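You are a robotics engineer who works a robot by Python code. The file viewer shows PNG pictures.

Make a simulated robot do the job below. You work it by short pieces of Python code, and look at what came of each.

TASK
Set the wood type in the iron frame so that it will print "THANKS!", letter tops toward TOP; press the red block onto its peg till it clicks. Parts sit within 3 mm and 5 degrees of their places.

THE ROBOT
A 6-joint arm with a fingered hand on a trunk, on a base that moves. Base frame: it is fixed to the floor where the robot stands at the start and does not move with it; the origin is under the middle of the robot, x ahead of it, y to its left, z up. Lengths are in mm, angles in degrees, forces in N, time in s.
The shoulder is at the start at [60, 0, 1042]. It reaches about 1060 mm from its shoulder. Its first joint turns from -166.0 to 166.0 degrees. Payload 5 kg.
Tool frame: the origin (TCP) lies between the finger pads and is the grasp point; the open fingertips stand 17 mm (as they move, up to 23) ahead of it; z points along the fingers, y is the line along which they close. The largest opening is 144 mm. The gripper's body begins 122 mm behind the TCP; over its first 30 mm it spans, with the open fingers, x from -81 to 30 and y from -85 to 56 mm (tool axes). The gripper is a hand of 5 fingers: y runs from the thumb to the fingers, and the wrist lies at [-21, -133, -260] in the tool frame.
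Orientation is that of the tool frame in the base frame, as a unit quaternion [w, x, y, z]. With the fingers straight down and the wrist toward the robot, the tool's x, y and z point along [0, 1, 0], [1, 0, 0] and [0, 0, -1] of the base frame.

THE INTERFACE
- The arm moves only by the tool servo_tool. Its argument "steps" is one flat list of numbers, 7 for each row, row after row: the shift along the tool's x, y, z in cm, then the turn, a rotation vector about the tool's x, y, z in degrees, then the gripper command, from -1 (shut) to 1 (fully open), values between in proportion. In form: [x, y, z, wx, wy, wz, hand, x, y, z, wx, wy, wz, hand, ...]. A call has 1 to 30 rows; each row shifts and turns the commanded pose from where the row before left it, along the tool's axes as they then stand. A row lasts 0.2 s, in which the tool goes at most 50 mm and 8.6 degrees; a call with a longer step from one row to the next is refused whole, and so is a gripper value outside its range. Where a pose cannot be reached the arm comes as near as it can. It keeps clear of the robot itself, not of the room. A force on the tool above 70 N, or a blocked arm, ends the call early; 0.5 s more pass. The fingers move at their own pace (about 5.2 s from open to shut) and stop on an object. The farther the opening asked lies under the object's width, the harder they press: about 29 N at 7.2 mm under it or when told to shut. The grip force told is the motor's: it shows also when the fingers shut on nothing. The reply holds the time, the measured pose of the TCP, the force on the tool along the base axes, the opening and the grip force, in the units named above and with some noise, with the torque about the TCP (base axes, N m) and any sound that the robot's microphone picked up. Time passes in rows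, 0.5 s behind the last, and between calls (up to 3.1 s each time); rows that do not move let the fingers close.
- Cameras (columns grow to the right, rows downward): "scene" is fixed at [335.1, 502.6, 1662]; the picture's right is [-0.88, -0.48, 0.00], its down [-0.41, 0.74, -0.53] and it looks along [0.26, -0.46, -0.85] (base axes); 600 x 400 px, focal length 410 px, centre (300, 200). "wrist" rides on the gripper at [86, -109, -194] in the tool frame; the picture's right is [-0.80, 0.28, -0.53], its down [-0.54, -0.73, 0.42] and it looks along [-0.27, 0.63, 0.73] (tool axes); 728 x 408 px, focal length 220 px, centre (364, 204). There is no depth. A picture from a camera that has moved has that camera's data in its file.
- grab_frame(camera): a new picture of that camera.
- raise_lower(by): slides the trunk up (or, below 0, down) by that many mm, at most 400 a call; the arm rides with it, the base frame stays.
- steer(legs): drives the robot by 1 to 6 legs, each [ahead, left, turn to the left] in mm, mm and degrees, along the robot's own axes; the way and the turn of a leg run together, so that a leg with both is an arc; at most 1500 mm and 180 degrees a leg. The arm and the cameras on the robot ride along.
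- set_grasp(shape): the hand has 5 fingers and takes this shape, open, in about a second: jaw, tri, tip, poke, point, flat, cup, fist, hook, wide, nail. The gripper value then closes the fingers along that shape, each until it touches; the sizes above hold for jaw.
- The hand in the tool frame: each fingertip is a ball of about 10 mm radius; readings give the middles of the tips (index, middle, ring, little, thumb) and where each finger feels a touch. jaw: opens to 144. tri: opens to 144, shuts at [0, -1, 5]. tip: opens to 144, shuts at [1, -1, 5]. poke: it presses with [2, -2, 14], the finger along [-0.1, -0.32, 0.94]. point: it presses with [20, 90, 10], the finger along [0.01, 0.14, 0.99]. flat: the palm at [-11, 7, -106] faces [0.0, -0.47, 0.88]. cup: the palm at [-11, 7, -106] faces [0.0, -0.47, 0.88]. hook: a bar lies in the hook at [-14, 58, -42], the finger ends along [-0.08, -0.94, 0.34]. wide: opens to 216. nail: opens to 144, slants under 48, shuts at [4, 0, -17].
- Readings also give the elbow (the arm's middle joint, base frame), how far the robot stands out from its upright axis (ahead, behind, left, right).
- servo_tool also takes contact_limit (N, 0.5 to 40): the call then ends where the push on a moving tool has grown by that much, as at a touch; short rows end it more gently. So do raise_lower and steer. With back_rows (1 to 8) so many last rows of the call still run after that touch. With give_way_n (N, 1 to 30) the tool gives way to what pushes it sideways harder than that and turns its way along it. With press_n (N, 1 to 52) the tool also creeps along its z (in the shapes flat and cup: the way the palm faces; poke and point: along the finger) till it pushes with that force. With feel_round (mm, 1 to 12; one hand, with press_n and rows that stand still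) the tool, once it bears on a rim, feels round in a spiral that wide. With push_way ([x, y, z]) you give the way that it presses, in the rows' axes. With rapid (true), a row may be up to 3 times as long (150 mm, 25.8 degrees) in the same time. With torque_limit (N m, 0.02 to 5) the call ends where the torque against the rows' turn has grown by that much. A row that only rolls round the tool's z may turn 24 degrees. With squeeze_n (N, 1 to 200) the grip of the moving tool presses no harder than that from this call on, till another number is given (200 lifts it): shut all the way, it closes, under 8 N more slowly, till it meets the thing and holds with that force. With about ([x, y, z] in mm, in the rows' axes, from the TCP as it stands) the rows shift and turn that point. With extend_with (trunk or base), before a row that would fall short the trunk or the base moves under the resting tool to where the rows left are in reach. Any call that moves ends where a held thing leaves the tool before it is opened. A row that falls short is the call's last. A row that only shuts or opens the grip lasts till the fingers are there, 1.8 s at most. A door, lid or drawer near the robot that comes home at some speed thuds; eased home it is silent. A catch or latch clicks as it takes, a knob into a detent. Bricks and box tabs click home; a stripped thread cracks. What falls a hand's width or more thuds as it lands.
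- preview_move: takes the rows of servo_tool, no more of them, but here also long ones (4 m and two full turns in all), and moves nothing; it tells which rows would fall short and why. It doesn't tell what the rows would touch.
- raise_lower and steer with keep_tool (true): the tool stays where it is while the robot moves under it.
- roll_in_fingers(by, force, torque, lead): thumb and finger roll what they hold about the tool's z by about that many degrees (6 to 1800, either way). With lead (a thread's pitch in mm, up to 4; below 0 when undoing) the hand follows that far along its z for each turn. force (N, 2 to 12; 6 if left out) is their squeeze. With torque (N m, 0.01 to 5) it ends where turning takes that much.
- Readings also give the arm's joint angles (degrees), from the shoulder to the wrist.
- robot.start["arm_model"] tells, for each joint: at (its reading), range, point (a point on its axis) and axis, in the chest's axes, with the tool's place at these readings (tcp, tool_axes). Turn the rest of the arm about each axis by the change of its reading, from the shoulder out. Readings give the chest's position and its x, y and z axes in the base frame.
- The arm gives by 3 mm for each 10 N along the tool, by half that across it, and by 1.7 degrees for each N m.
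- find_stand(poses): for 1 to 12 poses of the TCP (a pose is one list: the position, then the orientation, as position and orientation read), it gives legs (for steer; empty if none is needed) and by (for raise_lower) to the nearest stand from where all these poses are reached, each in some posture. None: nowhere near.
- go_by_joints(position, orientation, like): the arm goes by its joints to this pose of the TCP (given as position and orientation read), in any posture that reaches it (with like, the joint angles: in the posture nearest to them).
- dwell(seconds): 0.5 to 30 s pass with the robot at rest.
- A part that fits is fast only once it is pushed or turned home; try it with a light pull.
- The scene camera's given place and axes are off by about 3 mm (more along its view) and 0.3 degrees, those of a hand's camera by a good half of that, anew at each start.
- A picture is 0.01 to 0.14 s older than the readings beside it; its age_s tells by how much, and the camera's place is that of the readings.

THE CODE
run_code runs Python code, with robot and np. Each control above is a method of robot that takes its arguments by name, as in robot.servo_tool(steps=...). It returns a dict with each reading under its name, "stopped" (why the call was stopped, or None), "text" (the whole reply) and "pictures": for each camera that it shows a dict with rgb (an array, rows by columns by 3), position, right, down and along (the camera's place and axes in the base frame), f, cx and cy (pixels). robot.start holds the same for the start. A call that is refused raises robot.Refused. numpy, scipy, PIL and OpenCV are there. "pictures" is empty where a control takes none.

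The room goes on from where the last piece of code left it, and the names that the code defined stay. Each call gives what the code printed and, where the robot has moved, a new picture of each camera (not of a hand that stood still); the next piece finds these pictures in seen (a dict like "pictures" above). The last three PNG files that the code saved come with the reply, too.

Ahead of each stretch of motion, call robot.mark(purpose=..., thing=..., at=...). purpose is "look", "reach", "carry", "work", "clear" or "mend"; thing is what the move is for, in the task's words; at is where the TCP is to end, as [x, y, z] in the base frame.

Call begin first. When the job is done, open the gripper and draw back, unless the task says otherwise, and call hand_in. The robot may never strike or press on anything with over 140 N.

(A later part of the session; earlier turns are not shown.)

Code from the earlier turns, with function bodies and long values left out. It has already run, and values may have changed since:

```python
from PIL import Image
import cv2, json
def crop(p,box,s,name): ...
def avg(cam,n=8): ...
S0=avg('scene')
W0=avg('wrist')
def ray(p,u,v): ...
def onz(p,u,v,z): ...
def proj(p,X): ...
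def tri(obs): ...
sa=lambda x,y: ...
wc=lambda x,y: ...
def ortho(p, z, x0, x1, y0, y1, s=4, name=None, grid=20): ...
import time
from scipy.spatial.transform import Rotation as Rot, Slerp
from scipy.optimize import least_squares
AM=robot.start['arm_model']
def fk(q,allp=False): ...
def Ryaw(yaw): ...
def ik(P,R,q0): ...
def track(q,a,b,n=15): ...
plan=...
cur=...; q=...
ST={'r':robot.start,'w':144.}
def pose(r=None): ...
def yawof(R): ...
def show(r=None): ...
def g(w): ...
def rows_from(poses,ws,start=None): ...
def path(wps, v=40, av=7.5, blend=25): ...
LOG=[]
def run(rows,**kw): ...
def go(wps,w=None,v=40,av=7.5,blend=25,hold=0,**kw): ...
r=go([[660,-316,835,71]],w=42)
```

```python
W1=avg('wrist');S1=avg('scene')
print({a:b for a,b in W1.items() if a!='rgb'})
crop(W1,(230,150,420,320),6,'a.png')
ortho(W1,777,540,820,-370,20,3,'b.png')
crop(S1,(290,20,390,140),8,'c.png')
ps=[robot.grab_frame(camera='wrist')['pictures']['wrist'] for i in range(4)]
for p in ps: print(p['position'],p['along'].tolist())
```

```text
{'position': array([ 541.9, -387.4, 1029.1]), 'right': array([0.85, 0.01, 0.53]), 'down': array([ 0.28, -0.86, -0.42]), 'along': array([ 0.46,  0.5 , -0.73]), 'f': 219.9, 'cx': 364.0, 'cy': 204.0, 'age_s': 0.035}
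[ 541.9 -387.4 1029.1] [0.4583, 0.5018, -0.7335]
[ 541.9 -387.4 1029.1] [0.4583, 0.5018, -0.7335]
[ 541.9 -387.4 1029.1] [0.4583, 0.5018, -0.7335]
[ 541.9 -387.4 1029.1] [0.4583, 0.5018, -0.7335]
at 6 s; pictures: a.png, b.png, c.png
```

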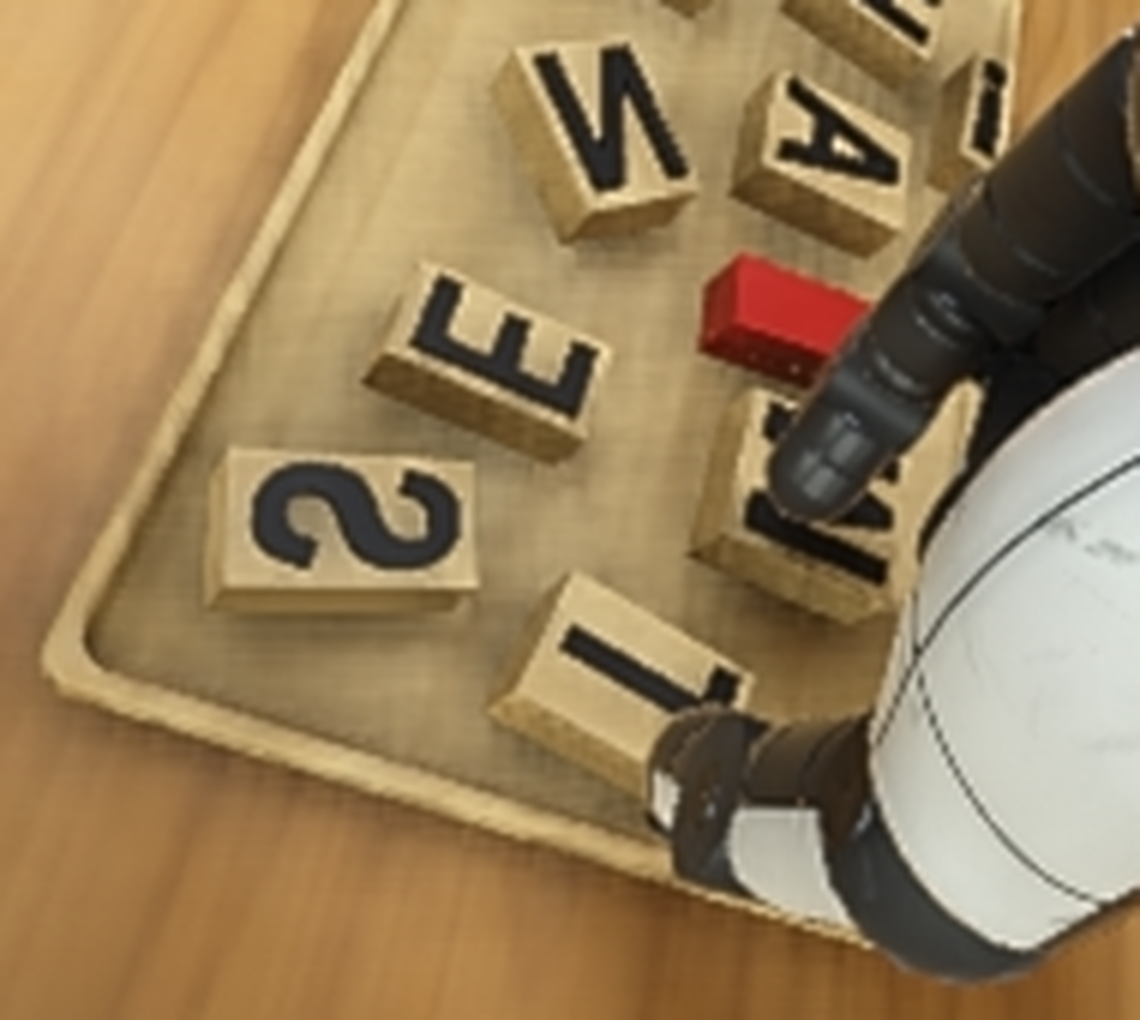

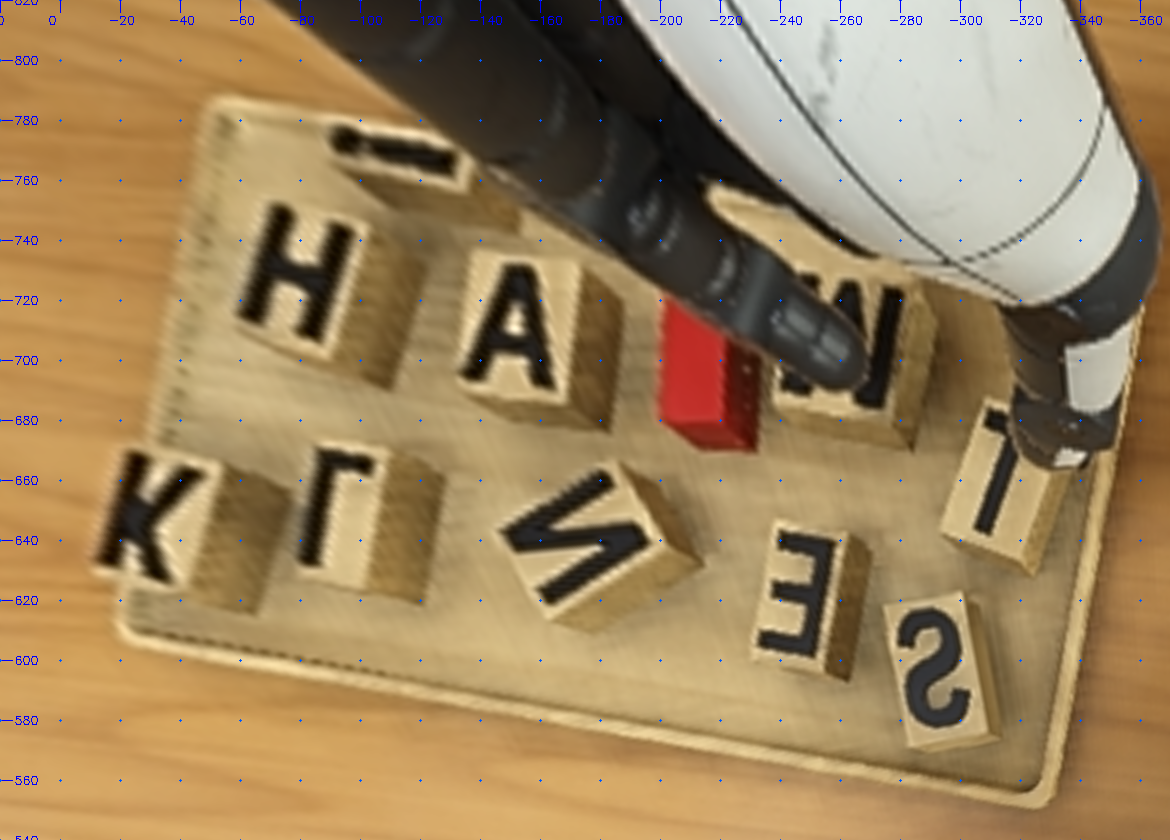

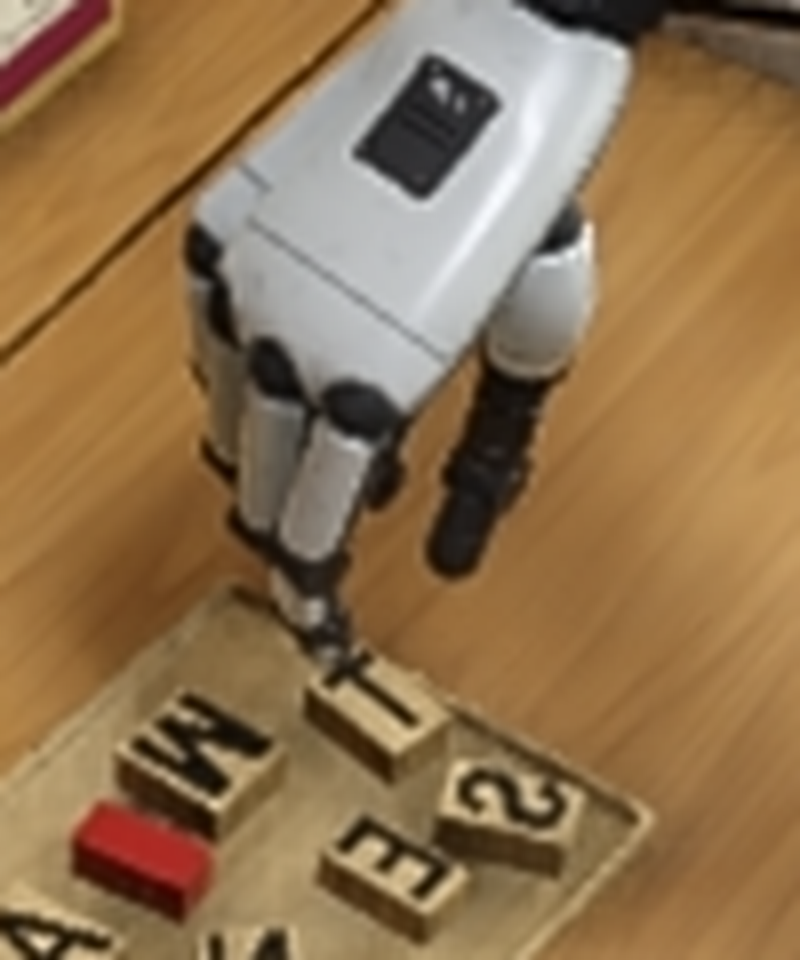

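```python
from scipy.ndimage import map_coordinates, gaussian_filter1d
def adj(p,d):
    # d: shift (cam axes, mm) and rotvec (cam axes, deg)
    q=dict(p);R=np.array([p['right'],p['down'],p['along']]).T
    U,_,Vt=np.linalg.svd(R);R=U@Vt
    q['position']=p['position']+R@d[:3];R2=R@Rot.from_rotvec(np.radians(d[3:6])).as_matrix()
    q['right'],q['down'],q['along']=R2.T;return q
def corners(x,y,yaw,w,L,z0,h):
    c,s=np.cos(np.radians(yaw)),np.sin(np.radians(yaw));u=np.array([c,s,0]);l=np.array([-s,c,0])
    return np.array([np.array([x,y,z])+a*u*L/2+b*l*w/2 for z in (z0+h,z0) for a,b in [(1,1),(1,-1),(-1,-1),(-1,1)]])
def visedges(C,cam):
    E={(0,1),(1,2),(2,3),(0,3)};cen=C.mean(0)
    for i in range(4):
        j=(i+1)%4;fc=C[[i,j,i+4,j+4]].mean(0);n=fc-cen;n/=np.linalg.norm(n);d=cam-fc
        if n@d/np.linalg.norm(d)>0.0: E|={tuple(sorted(e)) for e in [(i,i+4),(j,j+4),(i+4,j+4)]}
    return sorted(E)
def hidden(X,cam,C):
    o=C[6];A=np.array([C[5]-o,C[7]-o,C[2]-o]).T;Ai=np.linalg.inv(A)
    a=(X-o)@Ai.T;d=(cam-X)@Ai.T;d[np.abs(d)<1e-9]=1e-9
    t0=(0-a)/d;t1=(1-a)/d
    return np.maximum(np.minimum(t0,t1).max(1),0)<np.maximum(t0,t1).min(1)
def overlay(p,Cs,box,s,name,pts=None,lines=None):
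    im=np.array(Image.fromarray(p['rgb']).crop(box).resize((int((box[2]-box[0])*s),int((box[3]-box[1])*s)),Image.BICUBIC))
    f=lambda uv:tuple(int(round(t*16)) for t in ((uv-np.array(box[:2]))*s-.5))
    for C in Cs:
        uv=proj(p,C)
        for i,j in visedges(C,p['position']): cv2.line(im,f(uv[i]),f(uv[j]),(0,255,255),1,cv2.LINE_AA,4)
    for a,b in (lines or []): cv2.line(im,f(proj(p,a)),f(proj(p,b)),(0,255,0),1,cv2.LINE_AA,4)
    for q in (pts if pts is not None else []): cv2.circle(im,f(q),40,(255,0,255),-1,cv2.LINE_AA,4)
    Image.fromarray(im).save(name)
def edge_meas(p,A,B,rng=2.,occ=(),mask=None,seglen=10,minc=7,dark=None):
    img=p['rgb'].astype(float);a,b=proj(p,A),proj(p,B);ln=np.linalg.norm(b-a)
    if ln<5 or (A-p['position'])@p['along']<20 or (B-p['position'])@p['along']<20: return []
    t=(b-a)/ln;n=np.array([-t[1],t[0]]);m=1.5/ln
    ns=max(1,int(round(ln/seglen)));out=[];offs=np.arange(-rng-1,rng+1.01,.125)
    for k in range(ns):
        ts=m+(1-2*m)*(k+np.linspace(0.02,.98,16))/ns
        X=A+(B-A)*ts[:,None];uv=proj(p,X);ok=(uv[:,0]>4)&(uv[:,1]>4)&(uv[:,0]<img.shape[1]-4)&(uv[:,1]<img.shape[0]-4)
        for C in occ: ok&=~hidden(X,p['position'],C)
        G=uv[:,None]+offs[None,:,None]*n-.5
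        if mask is not None: ok&=map_coordinates(mask.astype(float),[G[:,4:-4,1],G[:,4:-4,0]],order=1).max(1)<.3
        if ok.sum()<8: continue
        pr=np.stack([map_coordinates(img[...,c],[G[ok][...,1],G[ok][...,0]],order=1).mean(0) for c in range(3)],-1)
        gr=np.linalg.norm(gaussian_filter1d(pr,4,axis=0,order=1,mode='nearest'),axis=1)*8
        i=8+np.argmax(gr[8:-8])
        if gr[i]<minc or gr[i]<gr[i-1] or gr[i]<gr[i+1]: continue
        o=offs[i]+.125*.5*(gr[i-1]-gr[i+1])/(gr[i-1]-2*gr[i]+gr[i+1]-1e-9)
        out.append((uv[ok].mean(0)+o*n,gr[i]))
    return out
def linedist(a,b,q):
    t=(b-a)/np.linalg.norm(b-a,axis=-1,keepdims=True);d=q-a;return d[...,1]*t[...,0]-d[...,0]*t[...,1]
def graymask(p):
    f=p['rgb'].astype(float);return ((f[...,0]-f[...,2])<28)
B={'T':[660,-315,-19,29],'S':[596.5,-293,10,27],'E':[621,-248,-8,24],'M':[706,-264,-7,42],'R':[703,-213,-2,20],'N':[641,-174,-56,33],'A':[711,-154,-5,37],'L':[647,-95,-8,24],'K':[645,-32,-15,32],'H':[729,-82,-16,32],'!':[771,-114,-99,15]}
overlay(W1,[corners(*b,48,756,22) for b in B.values()],(230,90,420,320),5,'a.png')
overlay(S0,[corners(*b,48,756,22) for b in B.values()],(230,80,390,210),7,'b.png')
overlay(W0,[corners(*b,48,756,22) for b in B.values()],(190,65,380,215),6,'c.png')
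```

```text
at 6 s; pictures: a.png, b.png, c.png
```

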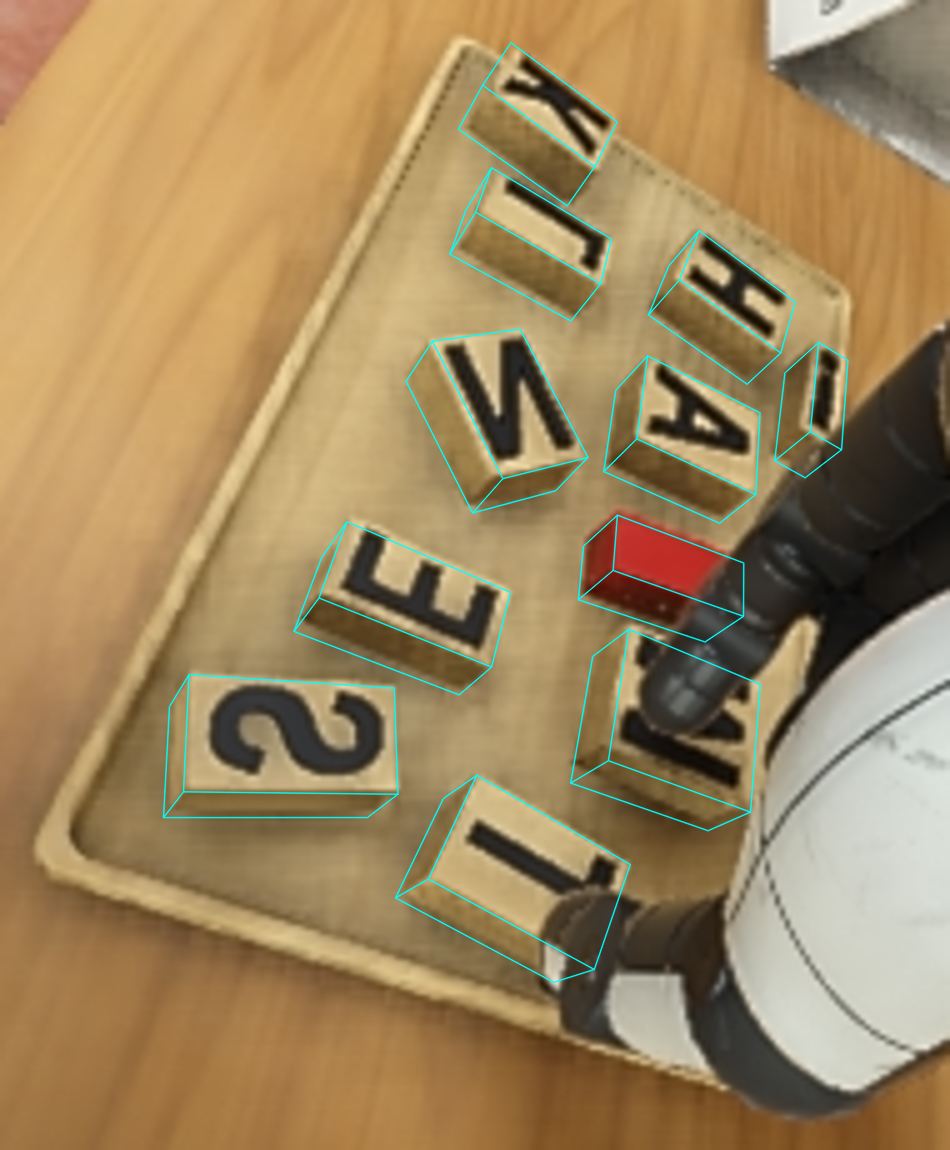

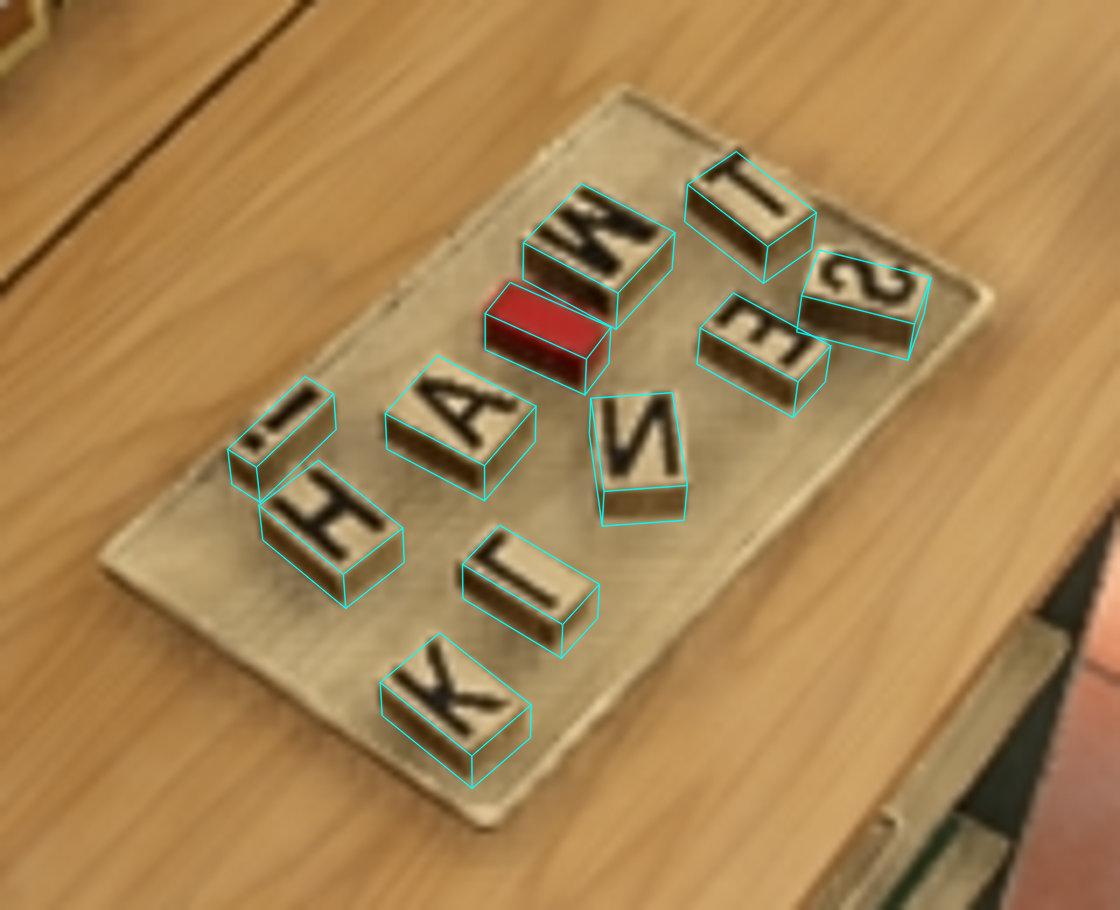

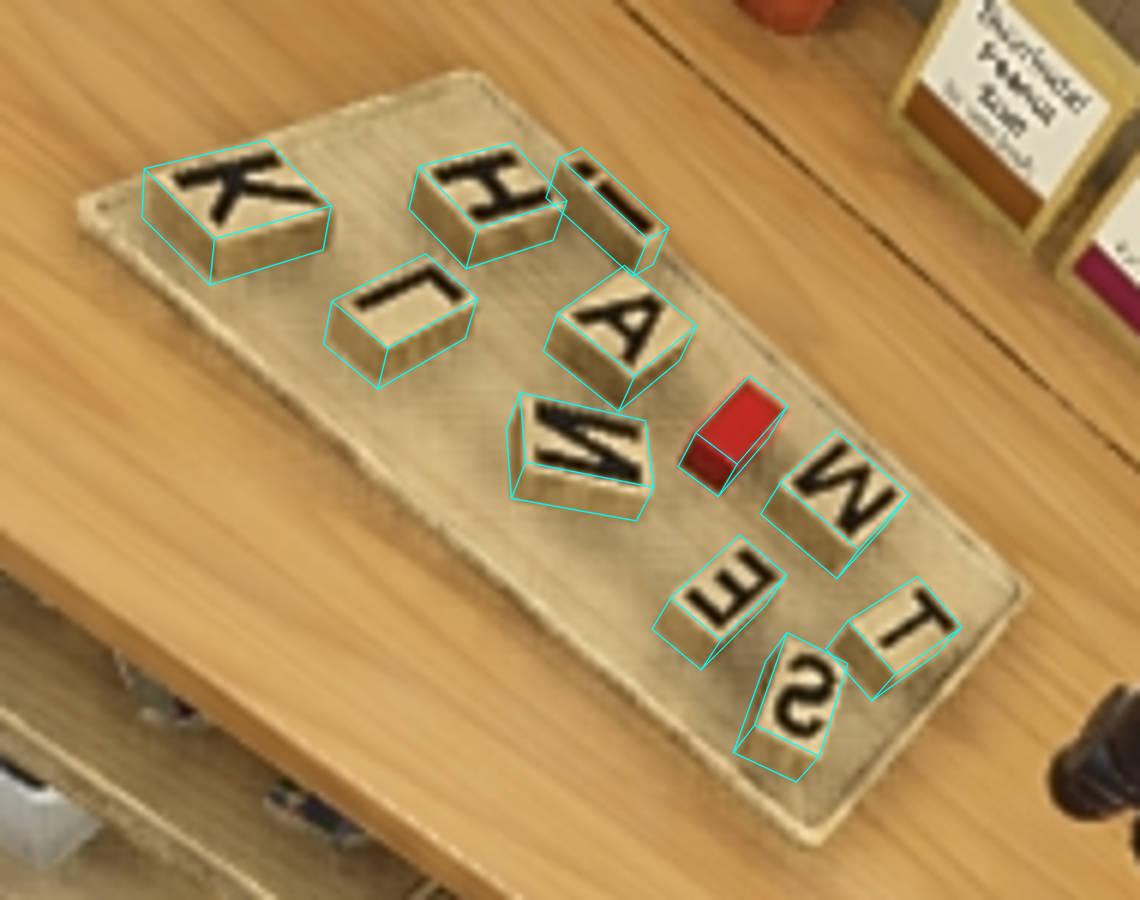

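```python
PAR={};PRI={}
def addp(n,v,s): PAR[n]=float(v);PRI[n]=(float(v),s)
for k,b in B.items():
    for n,v in zip('xya',b): addp(k+'0'+n,v,10)
    addp(k+'w',b[3],5)
addp('L',48,3);addp('h',20,3);addp('z0',758,5);addp('Rh',20,3);addp('RL',48,3)
for i in range(6): addp('wrist%d'%i,0,1.7 if i<3 else .17);addp('scene%d'%i,0,[3,3,6,.3,.3,.3][i])
for n,v,s in [('Fx',657,10),('Fy',306,10),('Fa',-24.5,3),('Fl',231,5),('Fw',50,3),('Ft',17,3),('Fz',766,5),('Fd',8,3),('zt',754,5)]: addp(n,v,s)
def blockC(o,Q,view=None):
    k=o[0];L=Q['RL'] if k=='R' else Q['L'];h=Q['Rh'] if k=='R' else Q['h']
    if o[1]=='h':
        C=corners(0,0,0,Q[k+'w'],L,-h/2,h)@Ryaw(0)   # in tool axes
        C=C@(Rot.from_rotvec(np.radians([Q[o+'rx'],Q[o+'ry'],0]))*Rot.from_euler('z',-Q[o+'a'],degrees=True)).as_matrix().T+[Q[o+'x'],Q[o+'y'],Q[o+'z']]
        if view is None: return C
        P,R=toolof(view,Q);return C@R.T+P
    return corners(Q[o+'x'],Q[o+'y'],Q[o+'a'],Q[k+'w'],L,Q['z0'] if o[1]=='0' else Q['Fz']-Q['Fd'],h)
def frameC(Q):
    return corners(Q['Fx'],Q['Fy'],Q['Fa'],Q['Fl']+2*Q['Ft'],Q['Fw']+2*Q['Ft'],Q['zt'],Q['Fz']-Q['zt']),corners(Q['Fx'],Q['Fy'],Q['Fa'],Q['Fl'],Q['Fw'],Q['Fz']-Q['Fd'],Q['Fd'])
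def F2W(u,l,Q=None):
    Q=Q or PAR;c,s=np.cos(np.radians(Q['Fa'])),np.sin(np.radians(Q['Fa']));return np.array([Q['Fx']+u*c-l*s,Q['Fy']+u*s+l*c])
def W2F(X,Q=None):
    Q=Q or PAR;c,s=np.cos(np.radians(Q['Fa'])),np.sin(np.radians(Q['Fa']));X=np.array(X,float);d=X[...,:2]-[Q['Fx'],Q['Fy']]
    X[...,:2]=d@np.array([[c,-s],[s,c]]);return X
def walls(Q):
    t=Q['Ft'];h=Q['Fz']-Q['zt']-.3
    return [corners(*F2W(s*(Q['Fw']+t)/2,0,Q),Q['Fa'],Q['Fl']+2*t-.6,t-.6,Q['zt'],h) for s in(1,-1)]+[corners(*F2W(0,s*(Q['Fl']+t)/2,Q),Q['Fa'],t-.6,Q['Fw'],Q['zt'],h) for s in(1,-1)]
def objC(o,Q,view):
    if o=='Fo':return frameC(Q)[0]
    if o=='Fi':return frameC(Q)[1]
    return blockC(o,Q,view)
V={}
def addview(n,p,cam,objs,mask=None):
    V[n]=dict(p=p,cam=cam,objs=list(objs),mask=mask,tool=pose(),obs=[],skip=set())
    if cam=='wrist':
        for i in range(6): addp(n+'_%d'%i,0,.3 if i<3 else .05)
def camof(n,Q=None):
    Q=Q or PAR;v=V[n];d=np.array([Q[v['cam']+str(i)]+Q.get(n+'_%d'%i,0) for i in range(6)]);return adj(v['p'],d)
def toolof(n,Q=None): return V[n]['tool']
def handmask(p,polys):
    m=np.zeros(p['rgb'].shape[:2],np.uint8)
    for q in polys: cv2.fillPoly(m,[np.array(q,np.int32)],1)
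    return m>0
def measure(n,rng):
    v=V[n];c=camof(n);Cs={o:objC(o,PAR,n) for o in v['objs']};v['obs']=[]
    f=v['p']['rgb'].astype(float);gm=((f[...,0]-f[...,2])<28)
    hm=v['mask'] if v['mask'] is not None else np.zeros(gm.shape,bool)
    for o,C in Cs.items():
        occ=[D.mean(0)+(D-D.mean(0))*1.0 for k,D in Cs.items() if k!=o and k[0]!='F']+(walls(PAR) if 'Fi' in Cs else [])
        if o=='Fi': E=[(0,1),(1,2),(2,3),(0,3),(4,5),(5,6),(6,7),(4,7)]
        else: E=visedges(C,c['position'])
        m=hm.copy()
        if o[0] not in 'FR':
            top=C[:4].mean(0)+(C[:4]-C[:4].mean(0))*.92;top=np.r_[top,top+[0,0,2]]
            t=np.zeros(gm.shape,np.uint8);cv2.fillConvexPoly(t,cv2.convexHull(((proj(c,top)-.5)*16).astype(np.int32)),1,8,4);m|=gm&(t>0)
        if o[0]=='F':
            t=np.zeros(gm.shape,np.uint8)
            for k,D in Cs.items():
                if k[0]!='F' and ((D-c['position'])@c['along']).min()>20: cv2.fillConvexPoly(t,cv2.convexHull(((proj(c,D)-.5)*16).astype(np.int32)),1,8,4)
            m|=(t>0)|(f.min(2)>150)
        uv=proj(c,C)
        for i,j in E:
            if (o,i,j) in v['skip']: continue
            # leave out edges with a close parallel neighbour
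            mid=(uv[i]+uv[j])/2;dirn=C[j]-C[i];dirn/=np.linalg.norm(dirn)
            near=[abs(linedist(uv[a],uv[b],mid)) for a,b in E if (a,b)!=(i,j) and abs(dirn@(C[b]-C[a]))/np.linalg.norm(C[b]-C[a])>.9 and not(o=='Fi' and any(hidden(((C[a]+C[b])/2)[None],c['position'],D)[0] for D in occ))]
            wt=.3 if near and min(near)<2.5 else 1
            for q,gr in edge_meas(c,C[i],C[j],rng,occ,m,seglen=10 if o[0]!='F' else 16,minc=6 if o[0]!='F' else 4):
                v['obs'].append((o,i,j,q,wt*min(1,gr/20)*(.5 if j>=4 and o[1]!='h' else 1)))
def resid(n,Q):
    v=V[n]
    if not v['obs']: return np.zeros(0)
    c=camof(n,Q);uv={o:proj(c,objC(o,Q,n)) for o in {x[0] for x in v['obs']}}
    a=np.array([uv[o][i] for o,i,j,q,w in v['obs']]);b=np.array([uv[o][j] for o,i,j,q,w in v['obs']])
    return linedist(a,b,np.array([x[3] for x in v['obs']]))*np.array([x[4] for x in v['obs']])/.25
SIG={}
def solve(views,free=None):
    if free is None:
        objs={o for n in views for o in V[n]['objs']}
        free=[k for k in PAR if ('_' in k and k.split('_')[0] in views) or ('_' not in k and (not(len(k)>2 and k[1] in '0123h' and k[0].upper()==k[0]) or any(k.startswith(o) for o in objs)))]
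    mu=np.array([PRI[k][0] for k in free]);sg=np.array([PRI[k][1] for k in free])
    def f(x):
        Q=dict(PAR);Q.update(zip(free,x));r=np.concatenate([resid(n,Q) for n in views])
        r=np.sign(r)*np.sqrt(2*np.log1p(r*r/2))
        return np.r_[r,(x-mu)/sg]
    s=least_squares(f,[PAR[k] for k in free],max_nfev=12,x_scale=np.minimum(sg,1));PAR.update(zip(free,s.x))
    SIG.update(zip(free,np.sqrt(np.diag(np.linalg.inv(s.jac.T@s.jac)))))
def rep(*ks):
    for k in ks: print('  '.join('%s=%.2f(%.2f)'%(n,PAR[n],SIG.get(n,0)) for n in PAR if n.startswith(k) and '_' not in n))
HM1=handmask(W1,[[(356,232),(362,238),(372,238),(392,212),(394,222),(375,270),(342,266),(336,282),(342,300),(390,316),(728,408),(728,230),(440,140),(415,155),(385,190)]])
T0=[k+'0' for k in B]
addview('s0',S0,'scene',T0+['Fo','Fi']);addview('w0',W0,'wrist',T0+['Fo','Fi']);addview('w1',W1,'wrist',T0+['Fo','Fi'],HM1)
t=time.time()
for rng in (2.5,1.5,1.0,1.0):
    for n in V: measure(n,rng)
    solve(list(V))
print(time.time()-t,[(n,len(V[n]['obs']),np.median(np.abs(resid(n,PAR))).round(2)) for n in V])
rep(*B,'h','z','F','wrist','scene')
def ov(n,box,s,name): overlay(camof(n),[objC(o,PAR,n) for o in V[n]['objs'] if ((objC(o,PAR,n)-V[n]['p']['position'])@V[n]['p']['along']).min()>20],box,s,name,[x[3] for x in V[n]['obs']])
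ov('w1',(230,90,420,320),5,'a.png');ov('w1',(300,5,390,75),10,'b.png');ov('s0',(150,80,390,345),4,'c.png')
```

```text
14.720192432403564 [('s0', 121, np.float64(0.35)), ('w0', 123, np.float64(0.37)), ('w1', 158, np.float64(0.27))]
T0x=658.54(0.90)  T0y=-314.43(0.89)  T0a=-19.48(0.64)  Tw=29.50(0.29)
S0x=593.96(0.78)  S0y=-292.49(0.80)  S0a=10.61(0.48)  Sw=27.38(0.23)
E0x=618.27(0.81)  E0y=-247.11(0.78)  E0a=-9.88(0.76)  Ew=22.45(0.39)
M0x=703.89(0.97)  M0y=-260.75(0.90)  M0a=-10.13(0.91)  Mw=41.95(0.51)
R0x=702.33(1.02)  R0y=-210.46(0.86)  R0a=-2.09(0.96)  Rw=21.61(0.39)  Rh=18.66(0.44)  RL=47.59(0.76)
N0x=639.40(0.83)  N0y=-173.82(0.79)  N0a=-58.28(0.84)  Nw=35.08(0.78)
A0x=708.96(0.96)  A0y=-151.51(0.86)  A0a=-6.81(0.91)  Aw=37.56(0.45)
L0x=646.27(0.88)  L0y=-92.78(0.82)  L0a=-10.35(1.09)  Lw=22.21(0.48)  L=45.60(0.26)
K0x=644.09(0.89)  K0y=-29.77(0.91)  K0a=-16.08(0.93)  Kw=32.09(0.46)
H0x=725.36(1.04)  H0y=-79.49(1.00)  H0a=-15.86(1.74)  Hw=26.42(0.82)
!0x=768.03(1.22)  !0y=-110.70(1.17)  !0a=-101.37(2.37)  !w=13.39(0.92)
h=18.77(0.26)
z0=756.25(1.73)  zt=748.96(1.81)
Fx=655.20(1.39)  Fy=307.15(1.75)  Fa=-24.45(0.18)  Fl=233.10(1.19)  Fw=50.60(0.49)  Ft=15.37(0.33)  Fz=764.41(1.77)  Fd=3.77(1.85)
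wrist0=-0.59(1.10)  wrist1=0.50(1.08)  wrist2=-2.37(1.28)  wrist3=0.05(0.09)  wrist4=-0.16(0.09)  wrist5=-0.01(0.12)
scene0=-1.09(2.39)  scene1=-0.03(2.47)  scene2=3.66(3.48)  scene3=-0.18(0.13)  scene4=0.10(0.12)  scene5=-0.06(0.15)
at 6 s; pictures: a.png, b.png, c.png
```

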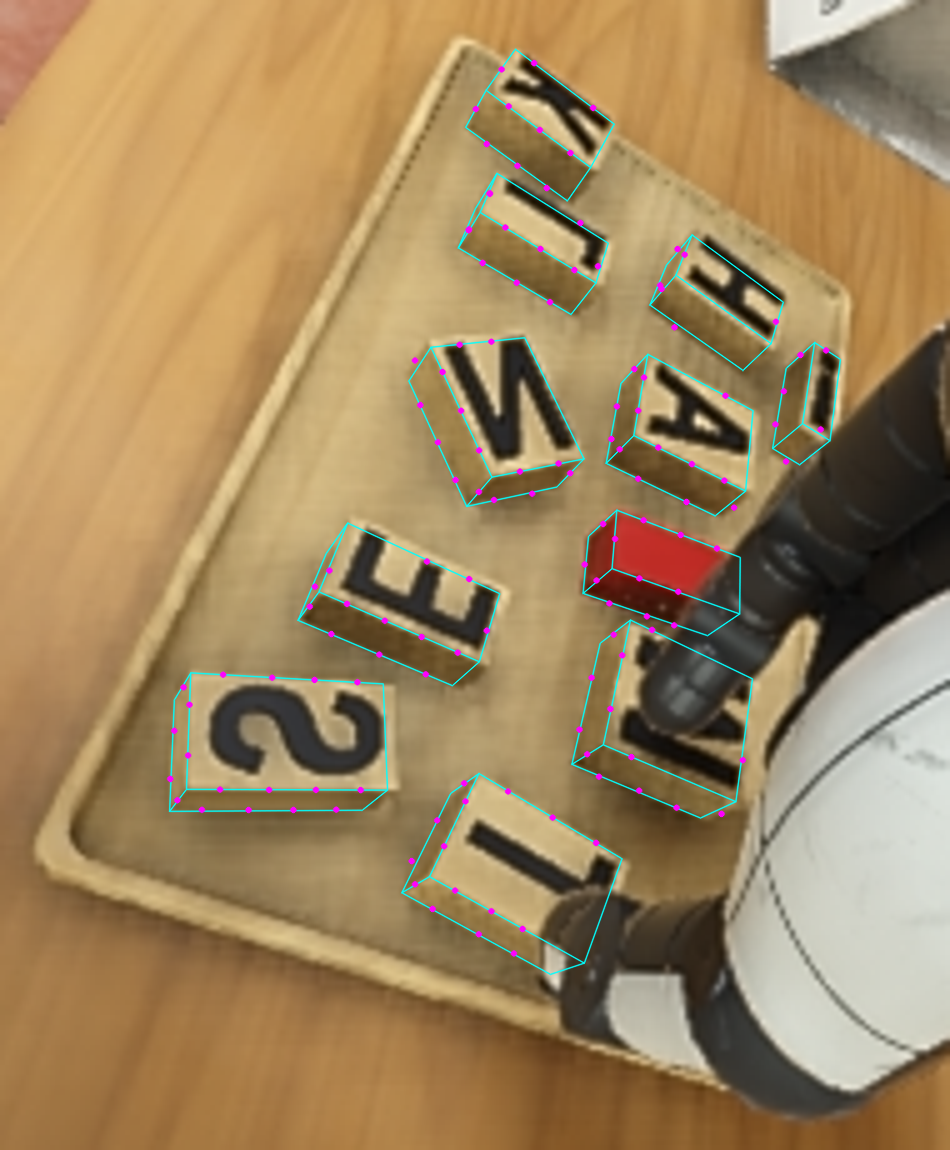

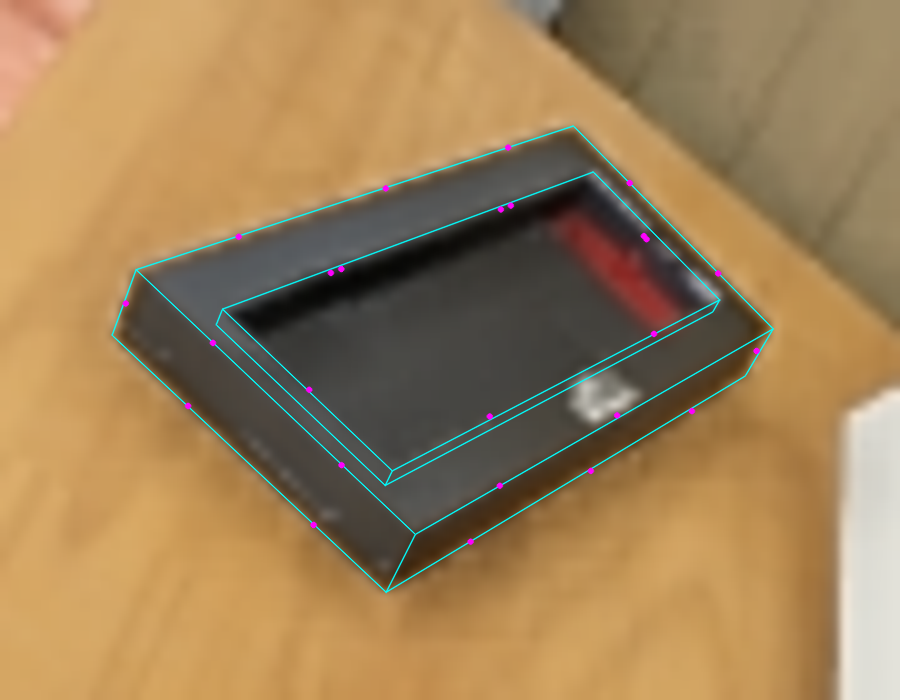

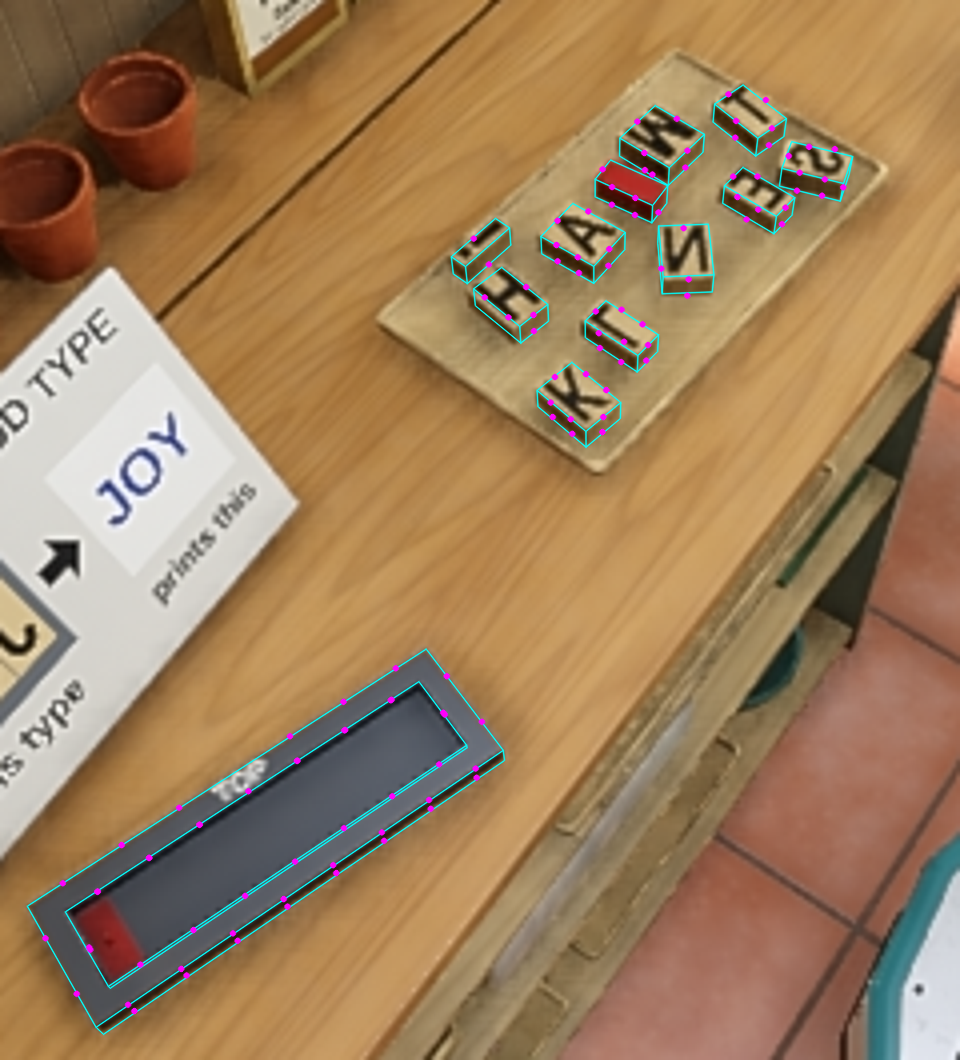

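```python
def edge_meas(p,A,B,rng=2.,occ=(),mask=None,seglen=10,minc=7,bright=None,chan=None,minin=None):
    img=p['rgb'].astype(float);a,b=proj(p,A),proj(p,B);ln=np.linalg.norm(b-a)
    if ln<5 or (A-p['position'])@p['along']<20 or (B-p['position'])@p['along']<20: return []
    t=(b-a)/ln;n=np.array([-t[1],t[0]]);m=1.5/ln
    if bright is not None and (bright-a)@n<0: n=-n
    ns=max(1,int(round(ln/seglen)));out=[];offs=np.arange(-rng-1.5,rng+1.51,.125)
    for k in range(ns):
        ts=m+(1-2*m)*(k+np.linspace(0.02,.98,16))/ns
        X=A+(B-A)*ts[:,None];uv=proj(p,X);ok=(uv[:,0]>4)&(uv[:,1]>4)&(uv[:,0]<img.shape[1]-4)&(uv[:,1]<img.shape[0]-4)
        if ok.sum()<8: continue
        for C in occ: ok&=~hidden(X,p['position'],C)
        G=uv[:,None]+offs[None,:,None]*n-.5
        if mask is not None: ok&=map_coordinates(mask,[G[:,6:-6,1],G[:,6:-6,0]],order=1).max(1)<.3
        if ok.sum()<8: continue
        pr=np.stack([map_coordinates(img[...,c],[G[ok][...,1],G[ok][...,0]],order=1).mean(0) for c in range(3)],-1)
        d=gaussian_filter1d(pr,3.5,axis=0,order=1,mode='nearest')*8
        gr=np.linalg.norm(d,axis=1) if bright is None else d@(np.ones(3)/1.732 if chan is None else chan)
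        i=12+np.argmax(gr[12:-12])
        if gr[i]<minc or gr[i]<gr[i-1] or gr[i]<gr[i+1]: continue
        if minin and pr[i+6:i+13,0].min()<minin: continue
        o=offs[i]+.125*.5*(gr[i-1]-gr[i+1])/(gr[i-1]-2*gr[i]+gr[i+1]-1e-9)
        out.append((uv[ok].mean(0)+o*n,gr[i]))
    return out
def hull(c,D,shape):
    t=np.zeros(shape,np.uint8)
    if ((D-c['position'])@c['along']).min()>20: cv2.fillConvexPoly(t,cv2.convexHull(((proj(c,D)-.5)*16).astype(np.int32)),1,8,4)
    return t>0
def measure(n,rng,only=None):
    v=V[n];c=camof(n);Cs={o:objC(o,PAR,n) for o in v['objs']};v['obs']=[x for x in v['obs'] if only and x[0] not in only]
    f=v['p']['rgb'].astype(float);sh=f.shape[:2]
    hm=v['mask'] if v['mask'] is not None else np.zeros(sh,bool)
    for o,C in Cs.items():
        if only and o not in only: continue
        if not hull(c,C,sh).any(): continue
        occ=[D for k,D in Cs.items() if k!=o and k[0]!='F']+(walls(PAR) if 'Fi' in Cs else [])
        if o=='Fi': E=[(0,1),(1,2),(2,3),(0,3),(4,5),(5,6),(6,7),(4,7)]
        else: E=visedges(C,c['position'])
        m=hm.copy();minin=None
        if o[0] not in 'FR':
            t=hull(c,C[:4],sh)&~hm
            if t.sum()<10: continue
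            minin=np.percentile(f[...,0][t],85)*.88
        if o[0]=='F':
            for k,D in Cs.items():
                if k[0]!='F': m|=hull(c,D,sh)
            m|=(f.min(2)>150)
        m=m.astype(np.float32);uv=proj(c,C)
        for i,j in E:
            if (o,i,j) in v['skip']: continue
            mid=(uv[i]+uv[j])/2;dirn=C[j]-C[i];dirn/=np.linalg.norm(dirn)
            near=[abs(linedist(uv[a],uv[b],mid)) for a,b in E if (a,b)!=(i,j) and abs(dirn@(C[b]-C[a]))/np.linalg.norm(C[b]-C[a])>.9 and not(o=='Fi' and any(hidden(((C[a]+C[b])/2)[None],c['position'],D)[0] for D in occ))]
            wt=.3 if near and min(near)<2.5 else 1
            top=j<4 and o[0] not in 'FR'
            r_=min(rng,max(.8,min(near)*.45)) if near and not top else rng
            for q,gr in edge_meas(c,C[i],C[j],round(r_*8)/8,occ,m,seglen=8 if o[0]!='F' else 16,minc=6 if o[0]!='F' else 4,bright=uv[:4].mean(0) if top else None,minin=minin if top else None):
                v['obs'].append((o,i,j,q,wt*min(1,gr/20)*(.5 if j>=4 and o[1]!='h' else 1)*(.6 if v['cam']=='scene' else 1)))
for k in PAR: PAR[k]=PRI[k][0]
PAR.update(Fd=9,Fx=655.5,Fy=307,Ft=15.5,zt=750,Fz=765,Fl=233)
for rng in (2,1.5,1.0,1.0):
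    for n in V: measure(n,rng)
    solve(list(V))
print([(n,len(V[n]['obs']),np.median(np.abs(resid(n,PAR))).round(2)) for n in V])
rep(*B,'h','z','F','wrist','scene')
ov('w1',(230,90,420,320),5,'a.png');ov('w1',(300,5,390,75),10,'b.png');ov('s0',(230,80,390,210),7,'c.png')
```

```text
[('s0', 106, np.float64(0.19)), ('w0', 111, np.float64(0.22)), ('w1', 170, np.float64(0.2))]
T0x=659.90(0.91)  T0y=-314.79(0.91)  T0a=-19.41(0.67)  Tw=29.37(0.29)
S0x=595.50(0.77)  S0y=-292.27(0.82)  S0a=10.46(0.42)  Sw=27.27(0.24)
E0x=620.47(0.81)  E0y=-246.07(0.78)  E0a=-10.03(0.98)  Ew=25.18(0.36)
M0x=705.04(1.00)  M0y=-261.41(0.99)  M0a=-9.98(0.90)  Mw=40.64(0.98)
R0x=702.19(1.07)  R0y=-210.71(0.88)  R0a=-2.11(0.95)  Rw=21.54(0.39)  Rh=18.89(0.50)  RL=47.30(0.89)
N0x=638.89(1.00)  N0y=-172.66(0.88)  N0a=-58.28(0.76)  Nw=35.03(1.53)
A0x=710.49(0.98)  A0y=-151.83(0.87)  A0a=-6.64(0.83)  Aw=37.41(0.44)
L0x=648.18(0.94)  L0y=-92.61(0.96)  L0a=-9.83(1.21)  Lw=23.32(1.05)  L=48.21(0.26)
K0x=645.56(0.92)  K0y=-30.60(1.03)  K0a=-16.32(0.95)  Kw=31.67(1.12)
H0x=726.84(1.15)  H0y=-79.38(1.10)  H0a=-17.49(1.63)  Hw=32.46(1.28)
!0x=769.40(1.26)  !0y=-112.00(1.17)  !0a=-101.87(2.05)  !w=16.66(0.85)
h=18.77(0.27)
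z0=756.68(1.79)  zt=749.45(1.85)
Fx=655.40(1.43)  Fy=306.43(1.78)  Fa=-24.47(0.20)  Fl=231.67(1.32)  Fw=49.72(0.50)  Ft=15.83(0.34)  Fz=764.68(1.81)  Fd=10.26(0.98)
wrist0=-0.29(1.11)  wrist1=0.45(1.12)  wrist2=-2.20(1.30)  wrist3=0.06(0.10)  wrist4=-0.16(0.09)  wrist5=-0.00(0.12)
scene0=-0.83(2.53)  scene1=0.34(2.55)  scene2=5.67(3.59)  scene3=-0.14(0.13)  scene4=0.08(0.14)  scene5=0.01(0.17)
at 6 s; pictures: a.png, b.png, c.png
```

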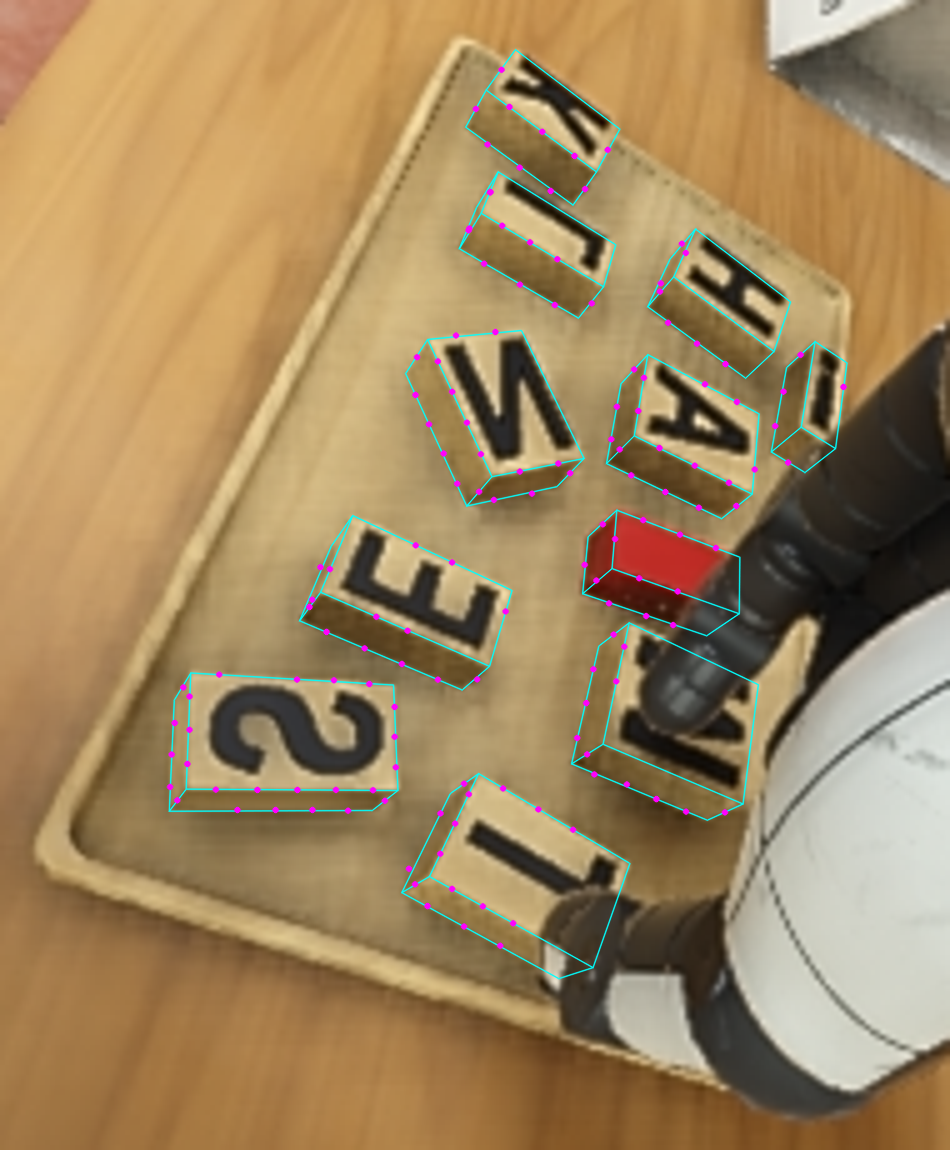

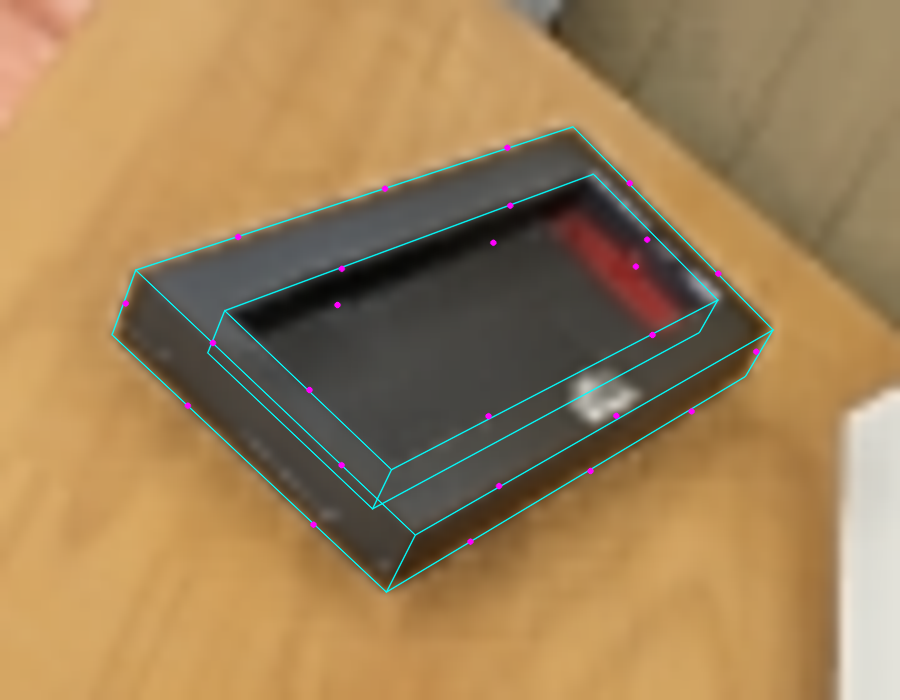

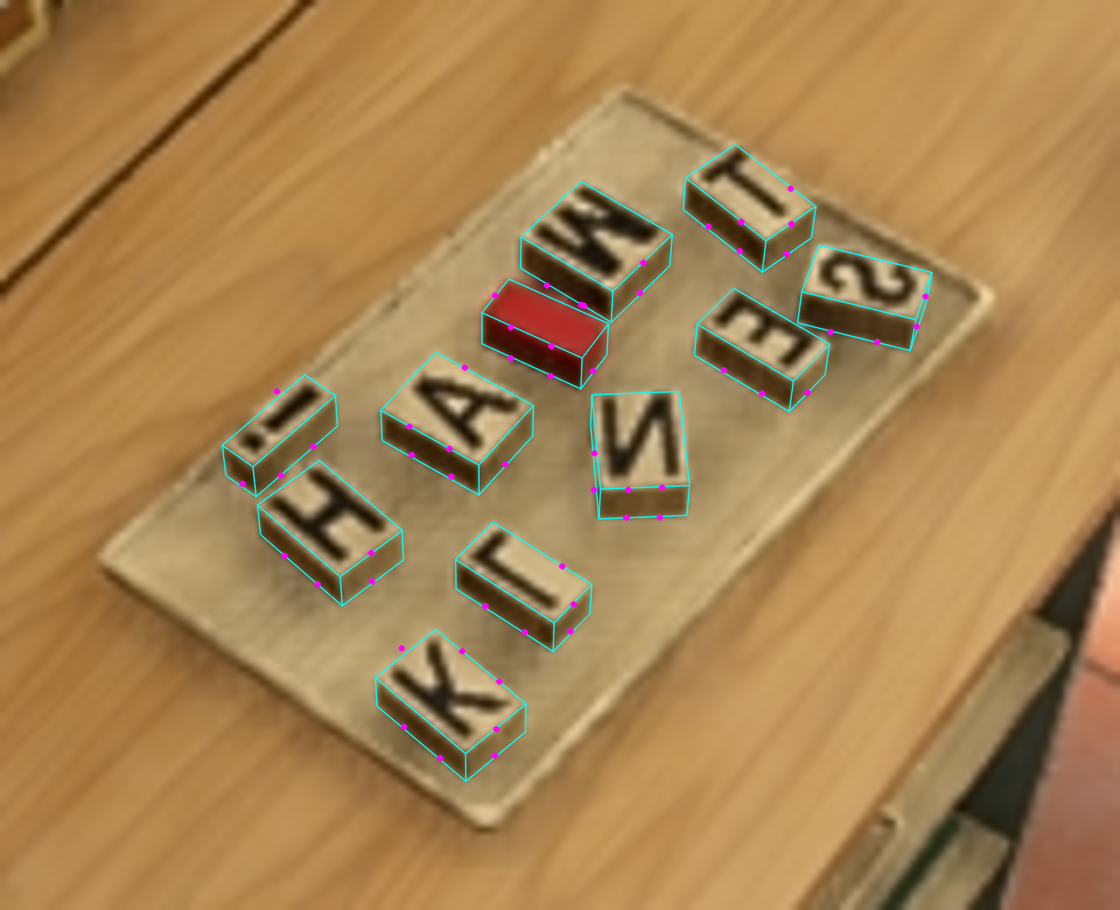

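```python
def tipsov(n,r,box,s,name,rad=10):
    c=camof(n);P,R=pose(r);ls=[]
    for i in (0,4):
        X=P+R@np.array(r['fingertips'][i]);d=X-c['position'];d/=np.linalg.norm(d);a=np.cross(d,[0,0,1]);a/=np.linalg.norm(a);b=np.cross(d,a)
        pts=[X+rad*(a*np.cos(t)+b*np.sin(t)) for t in np.linspace(0,2*np.pi,25)];ls+=list(zip(pts[:-1],pts[1:]))
    overlay(c,[],box,s,name,lines=ls)
tipsov('w1',ST['r'],(320,200,410,310),9,'a.png')
addview('s1',S1,'scene',[]);tipsov('s1',ST['r'],(305,55,375,120),12,'b.png');del V['s1']
c1=camof('w1');cs=camof('s0');c0=camof('w0')
print(tri([(cs,230+988/7,80+295/7),(c0,190+813/6,65+838/6),(c1,230+64/6,150+662/6)]))
ortho(c1,760,560,720,-370,-250,7,'c.png',10);
```

```text
(array([ 552.81, -323.9 ,  760.17]), [0.1, 0.1, 0.2])
at 6 s; pictures: a.png, b.png, c.png
```

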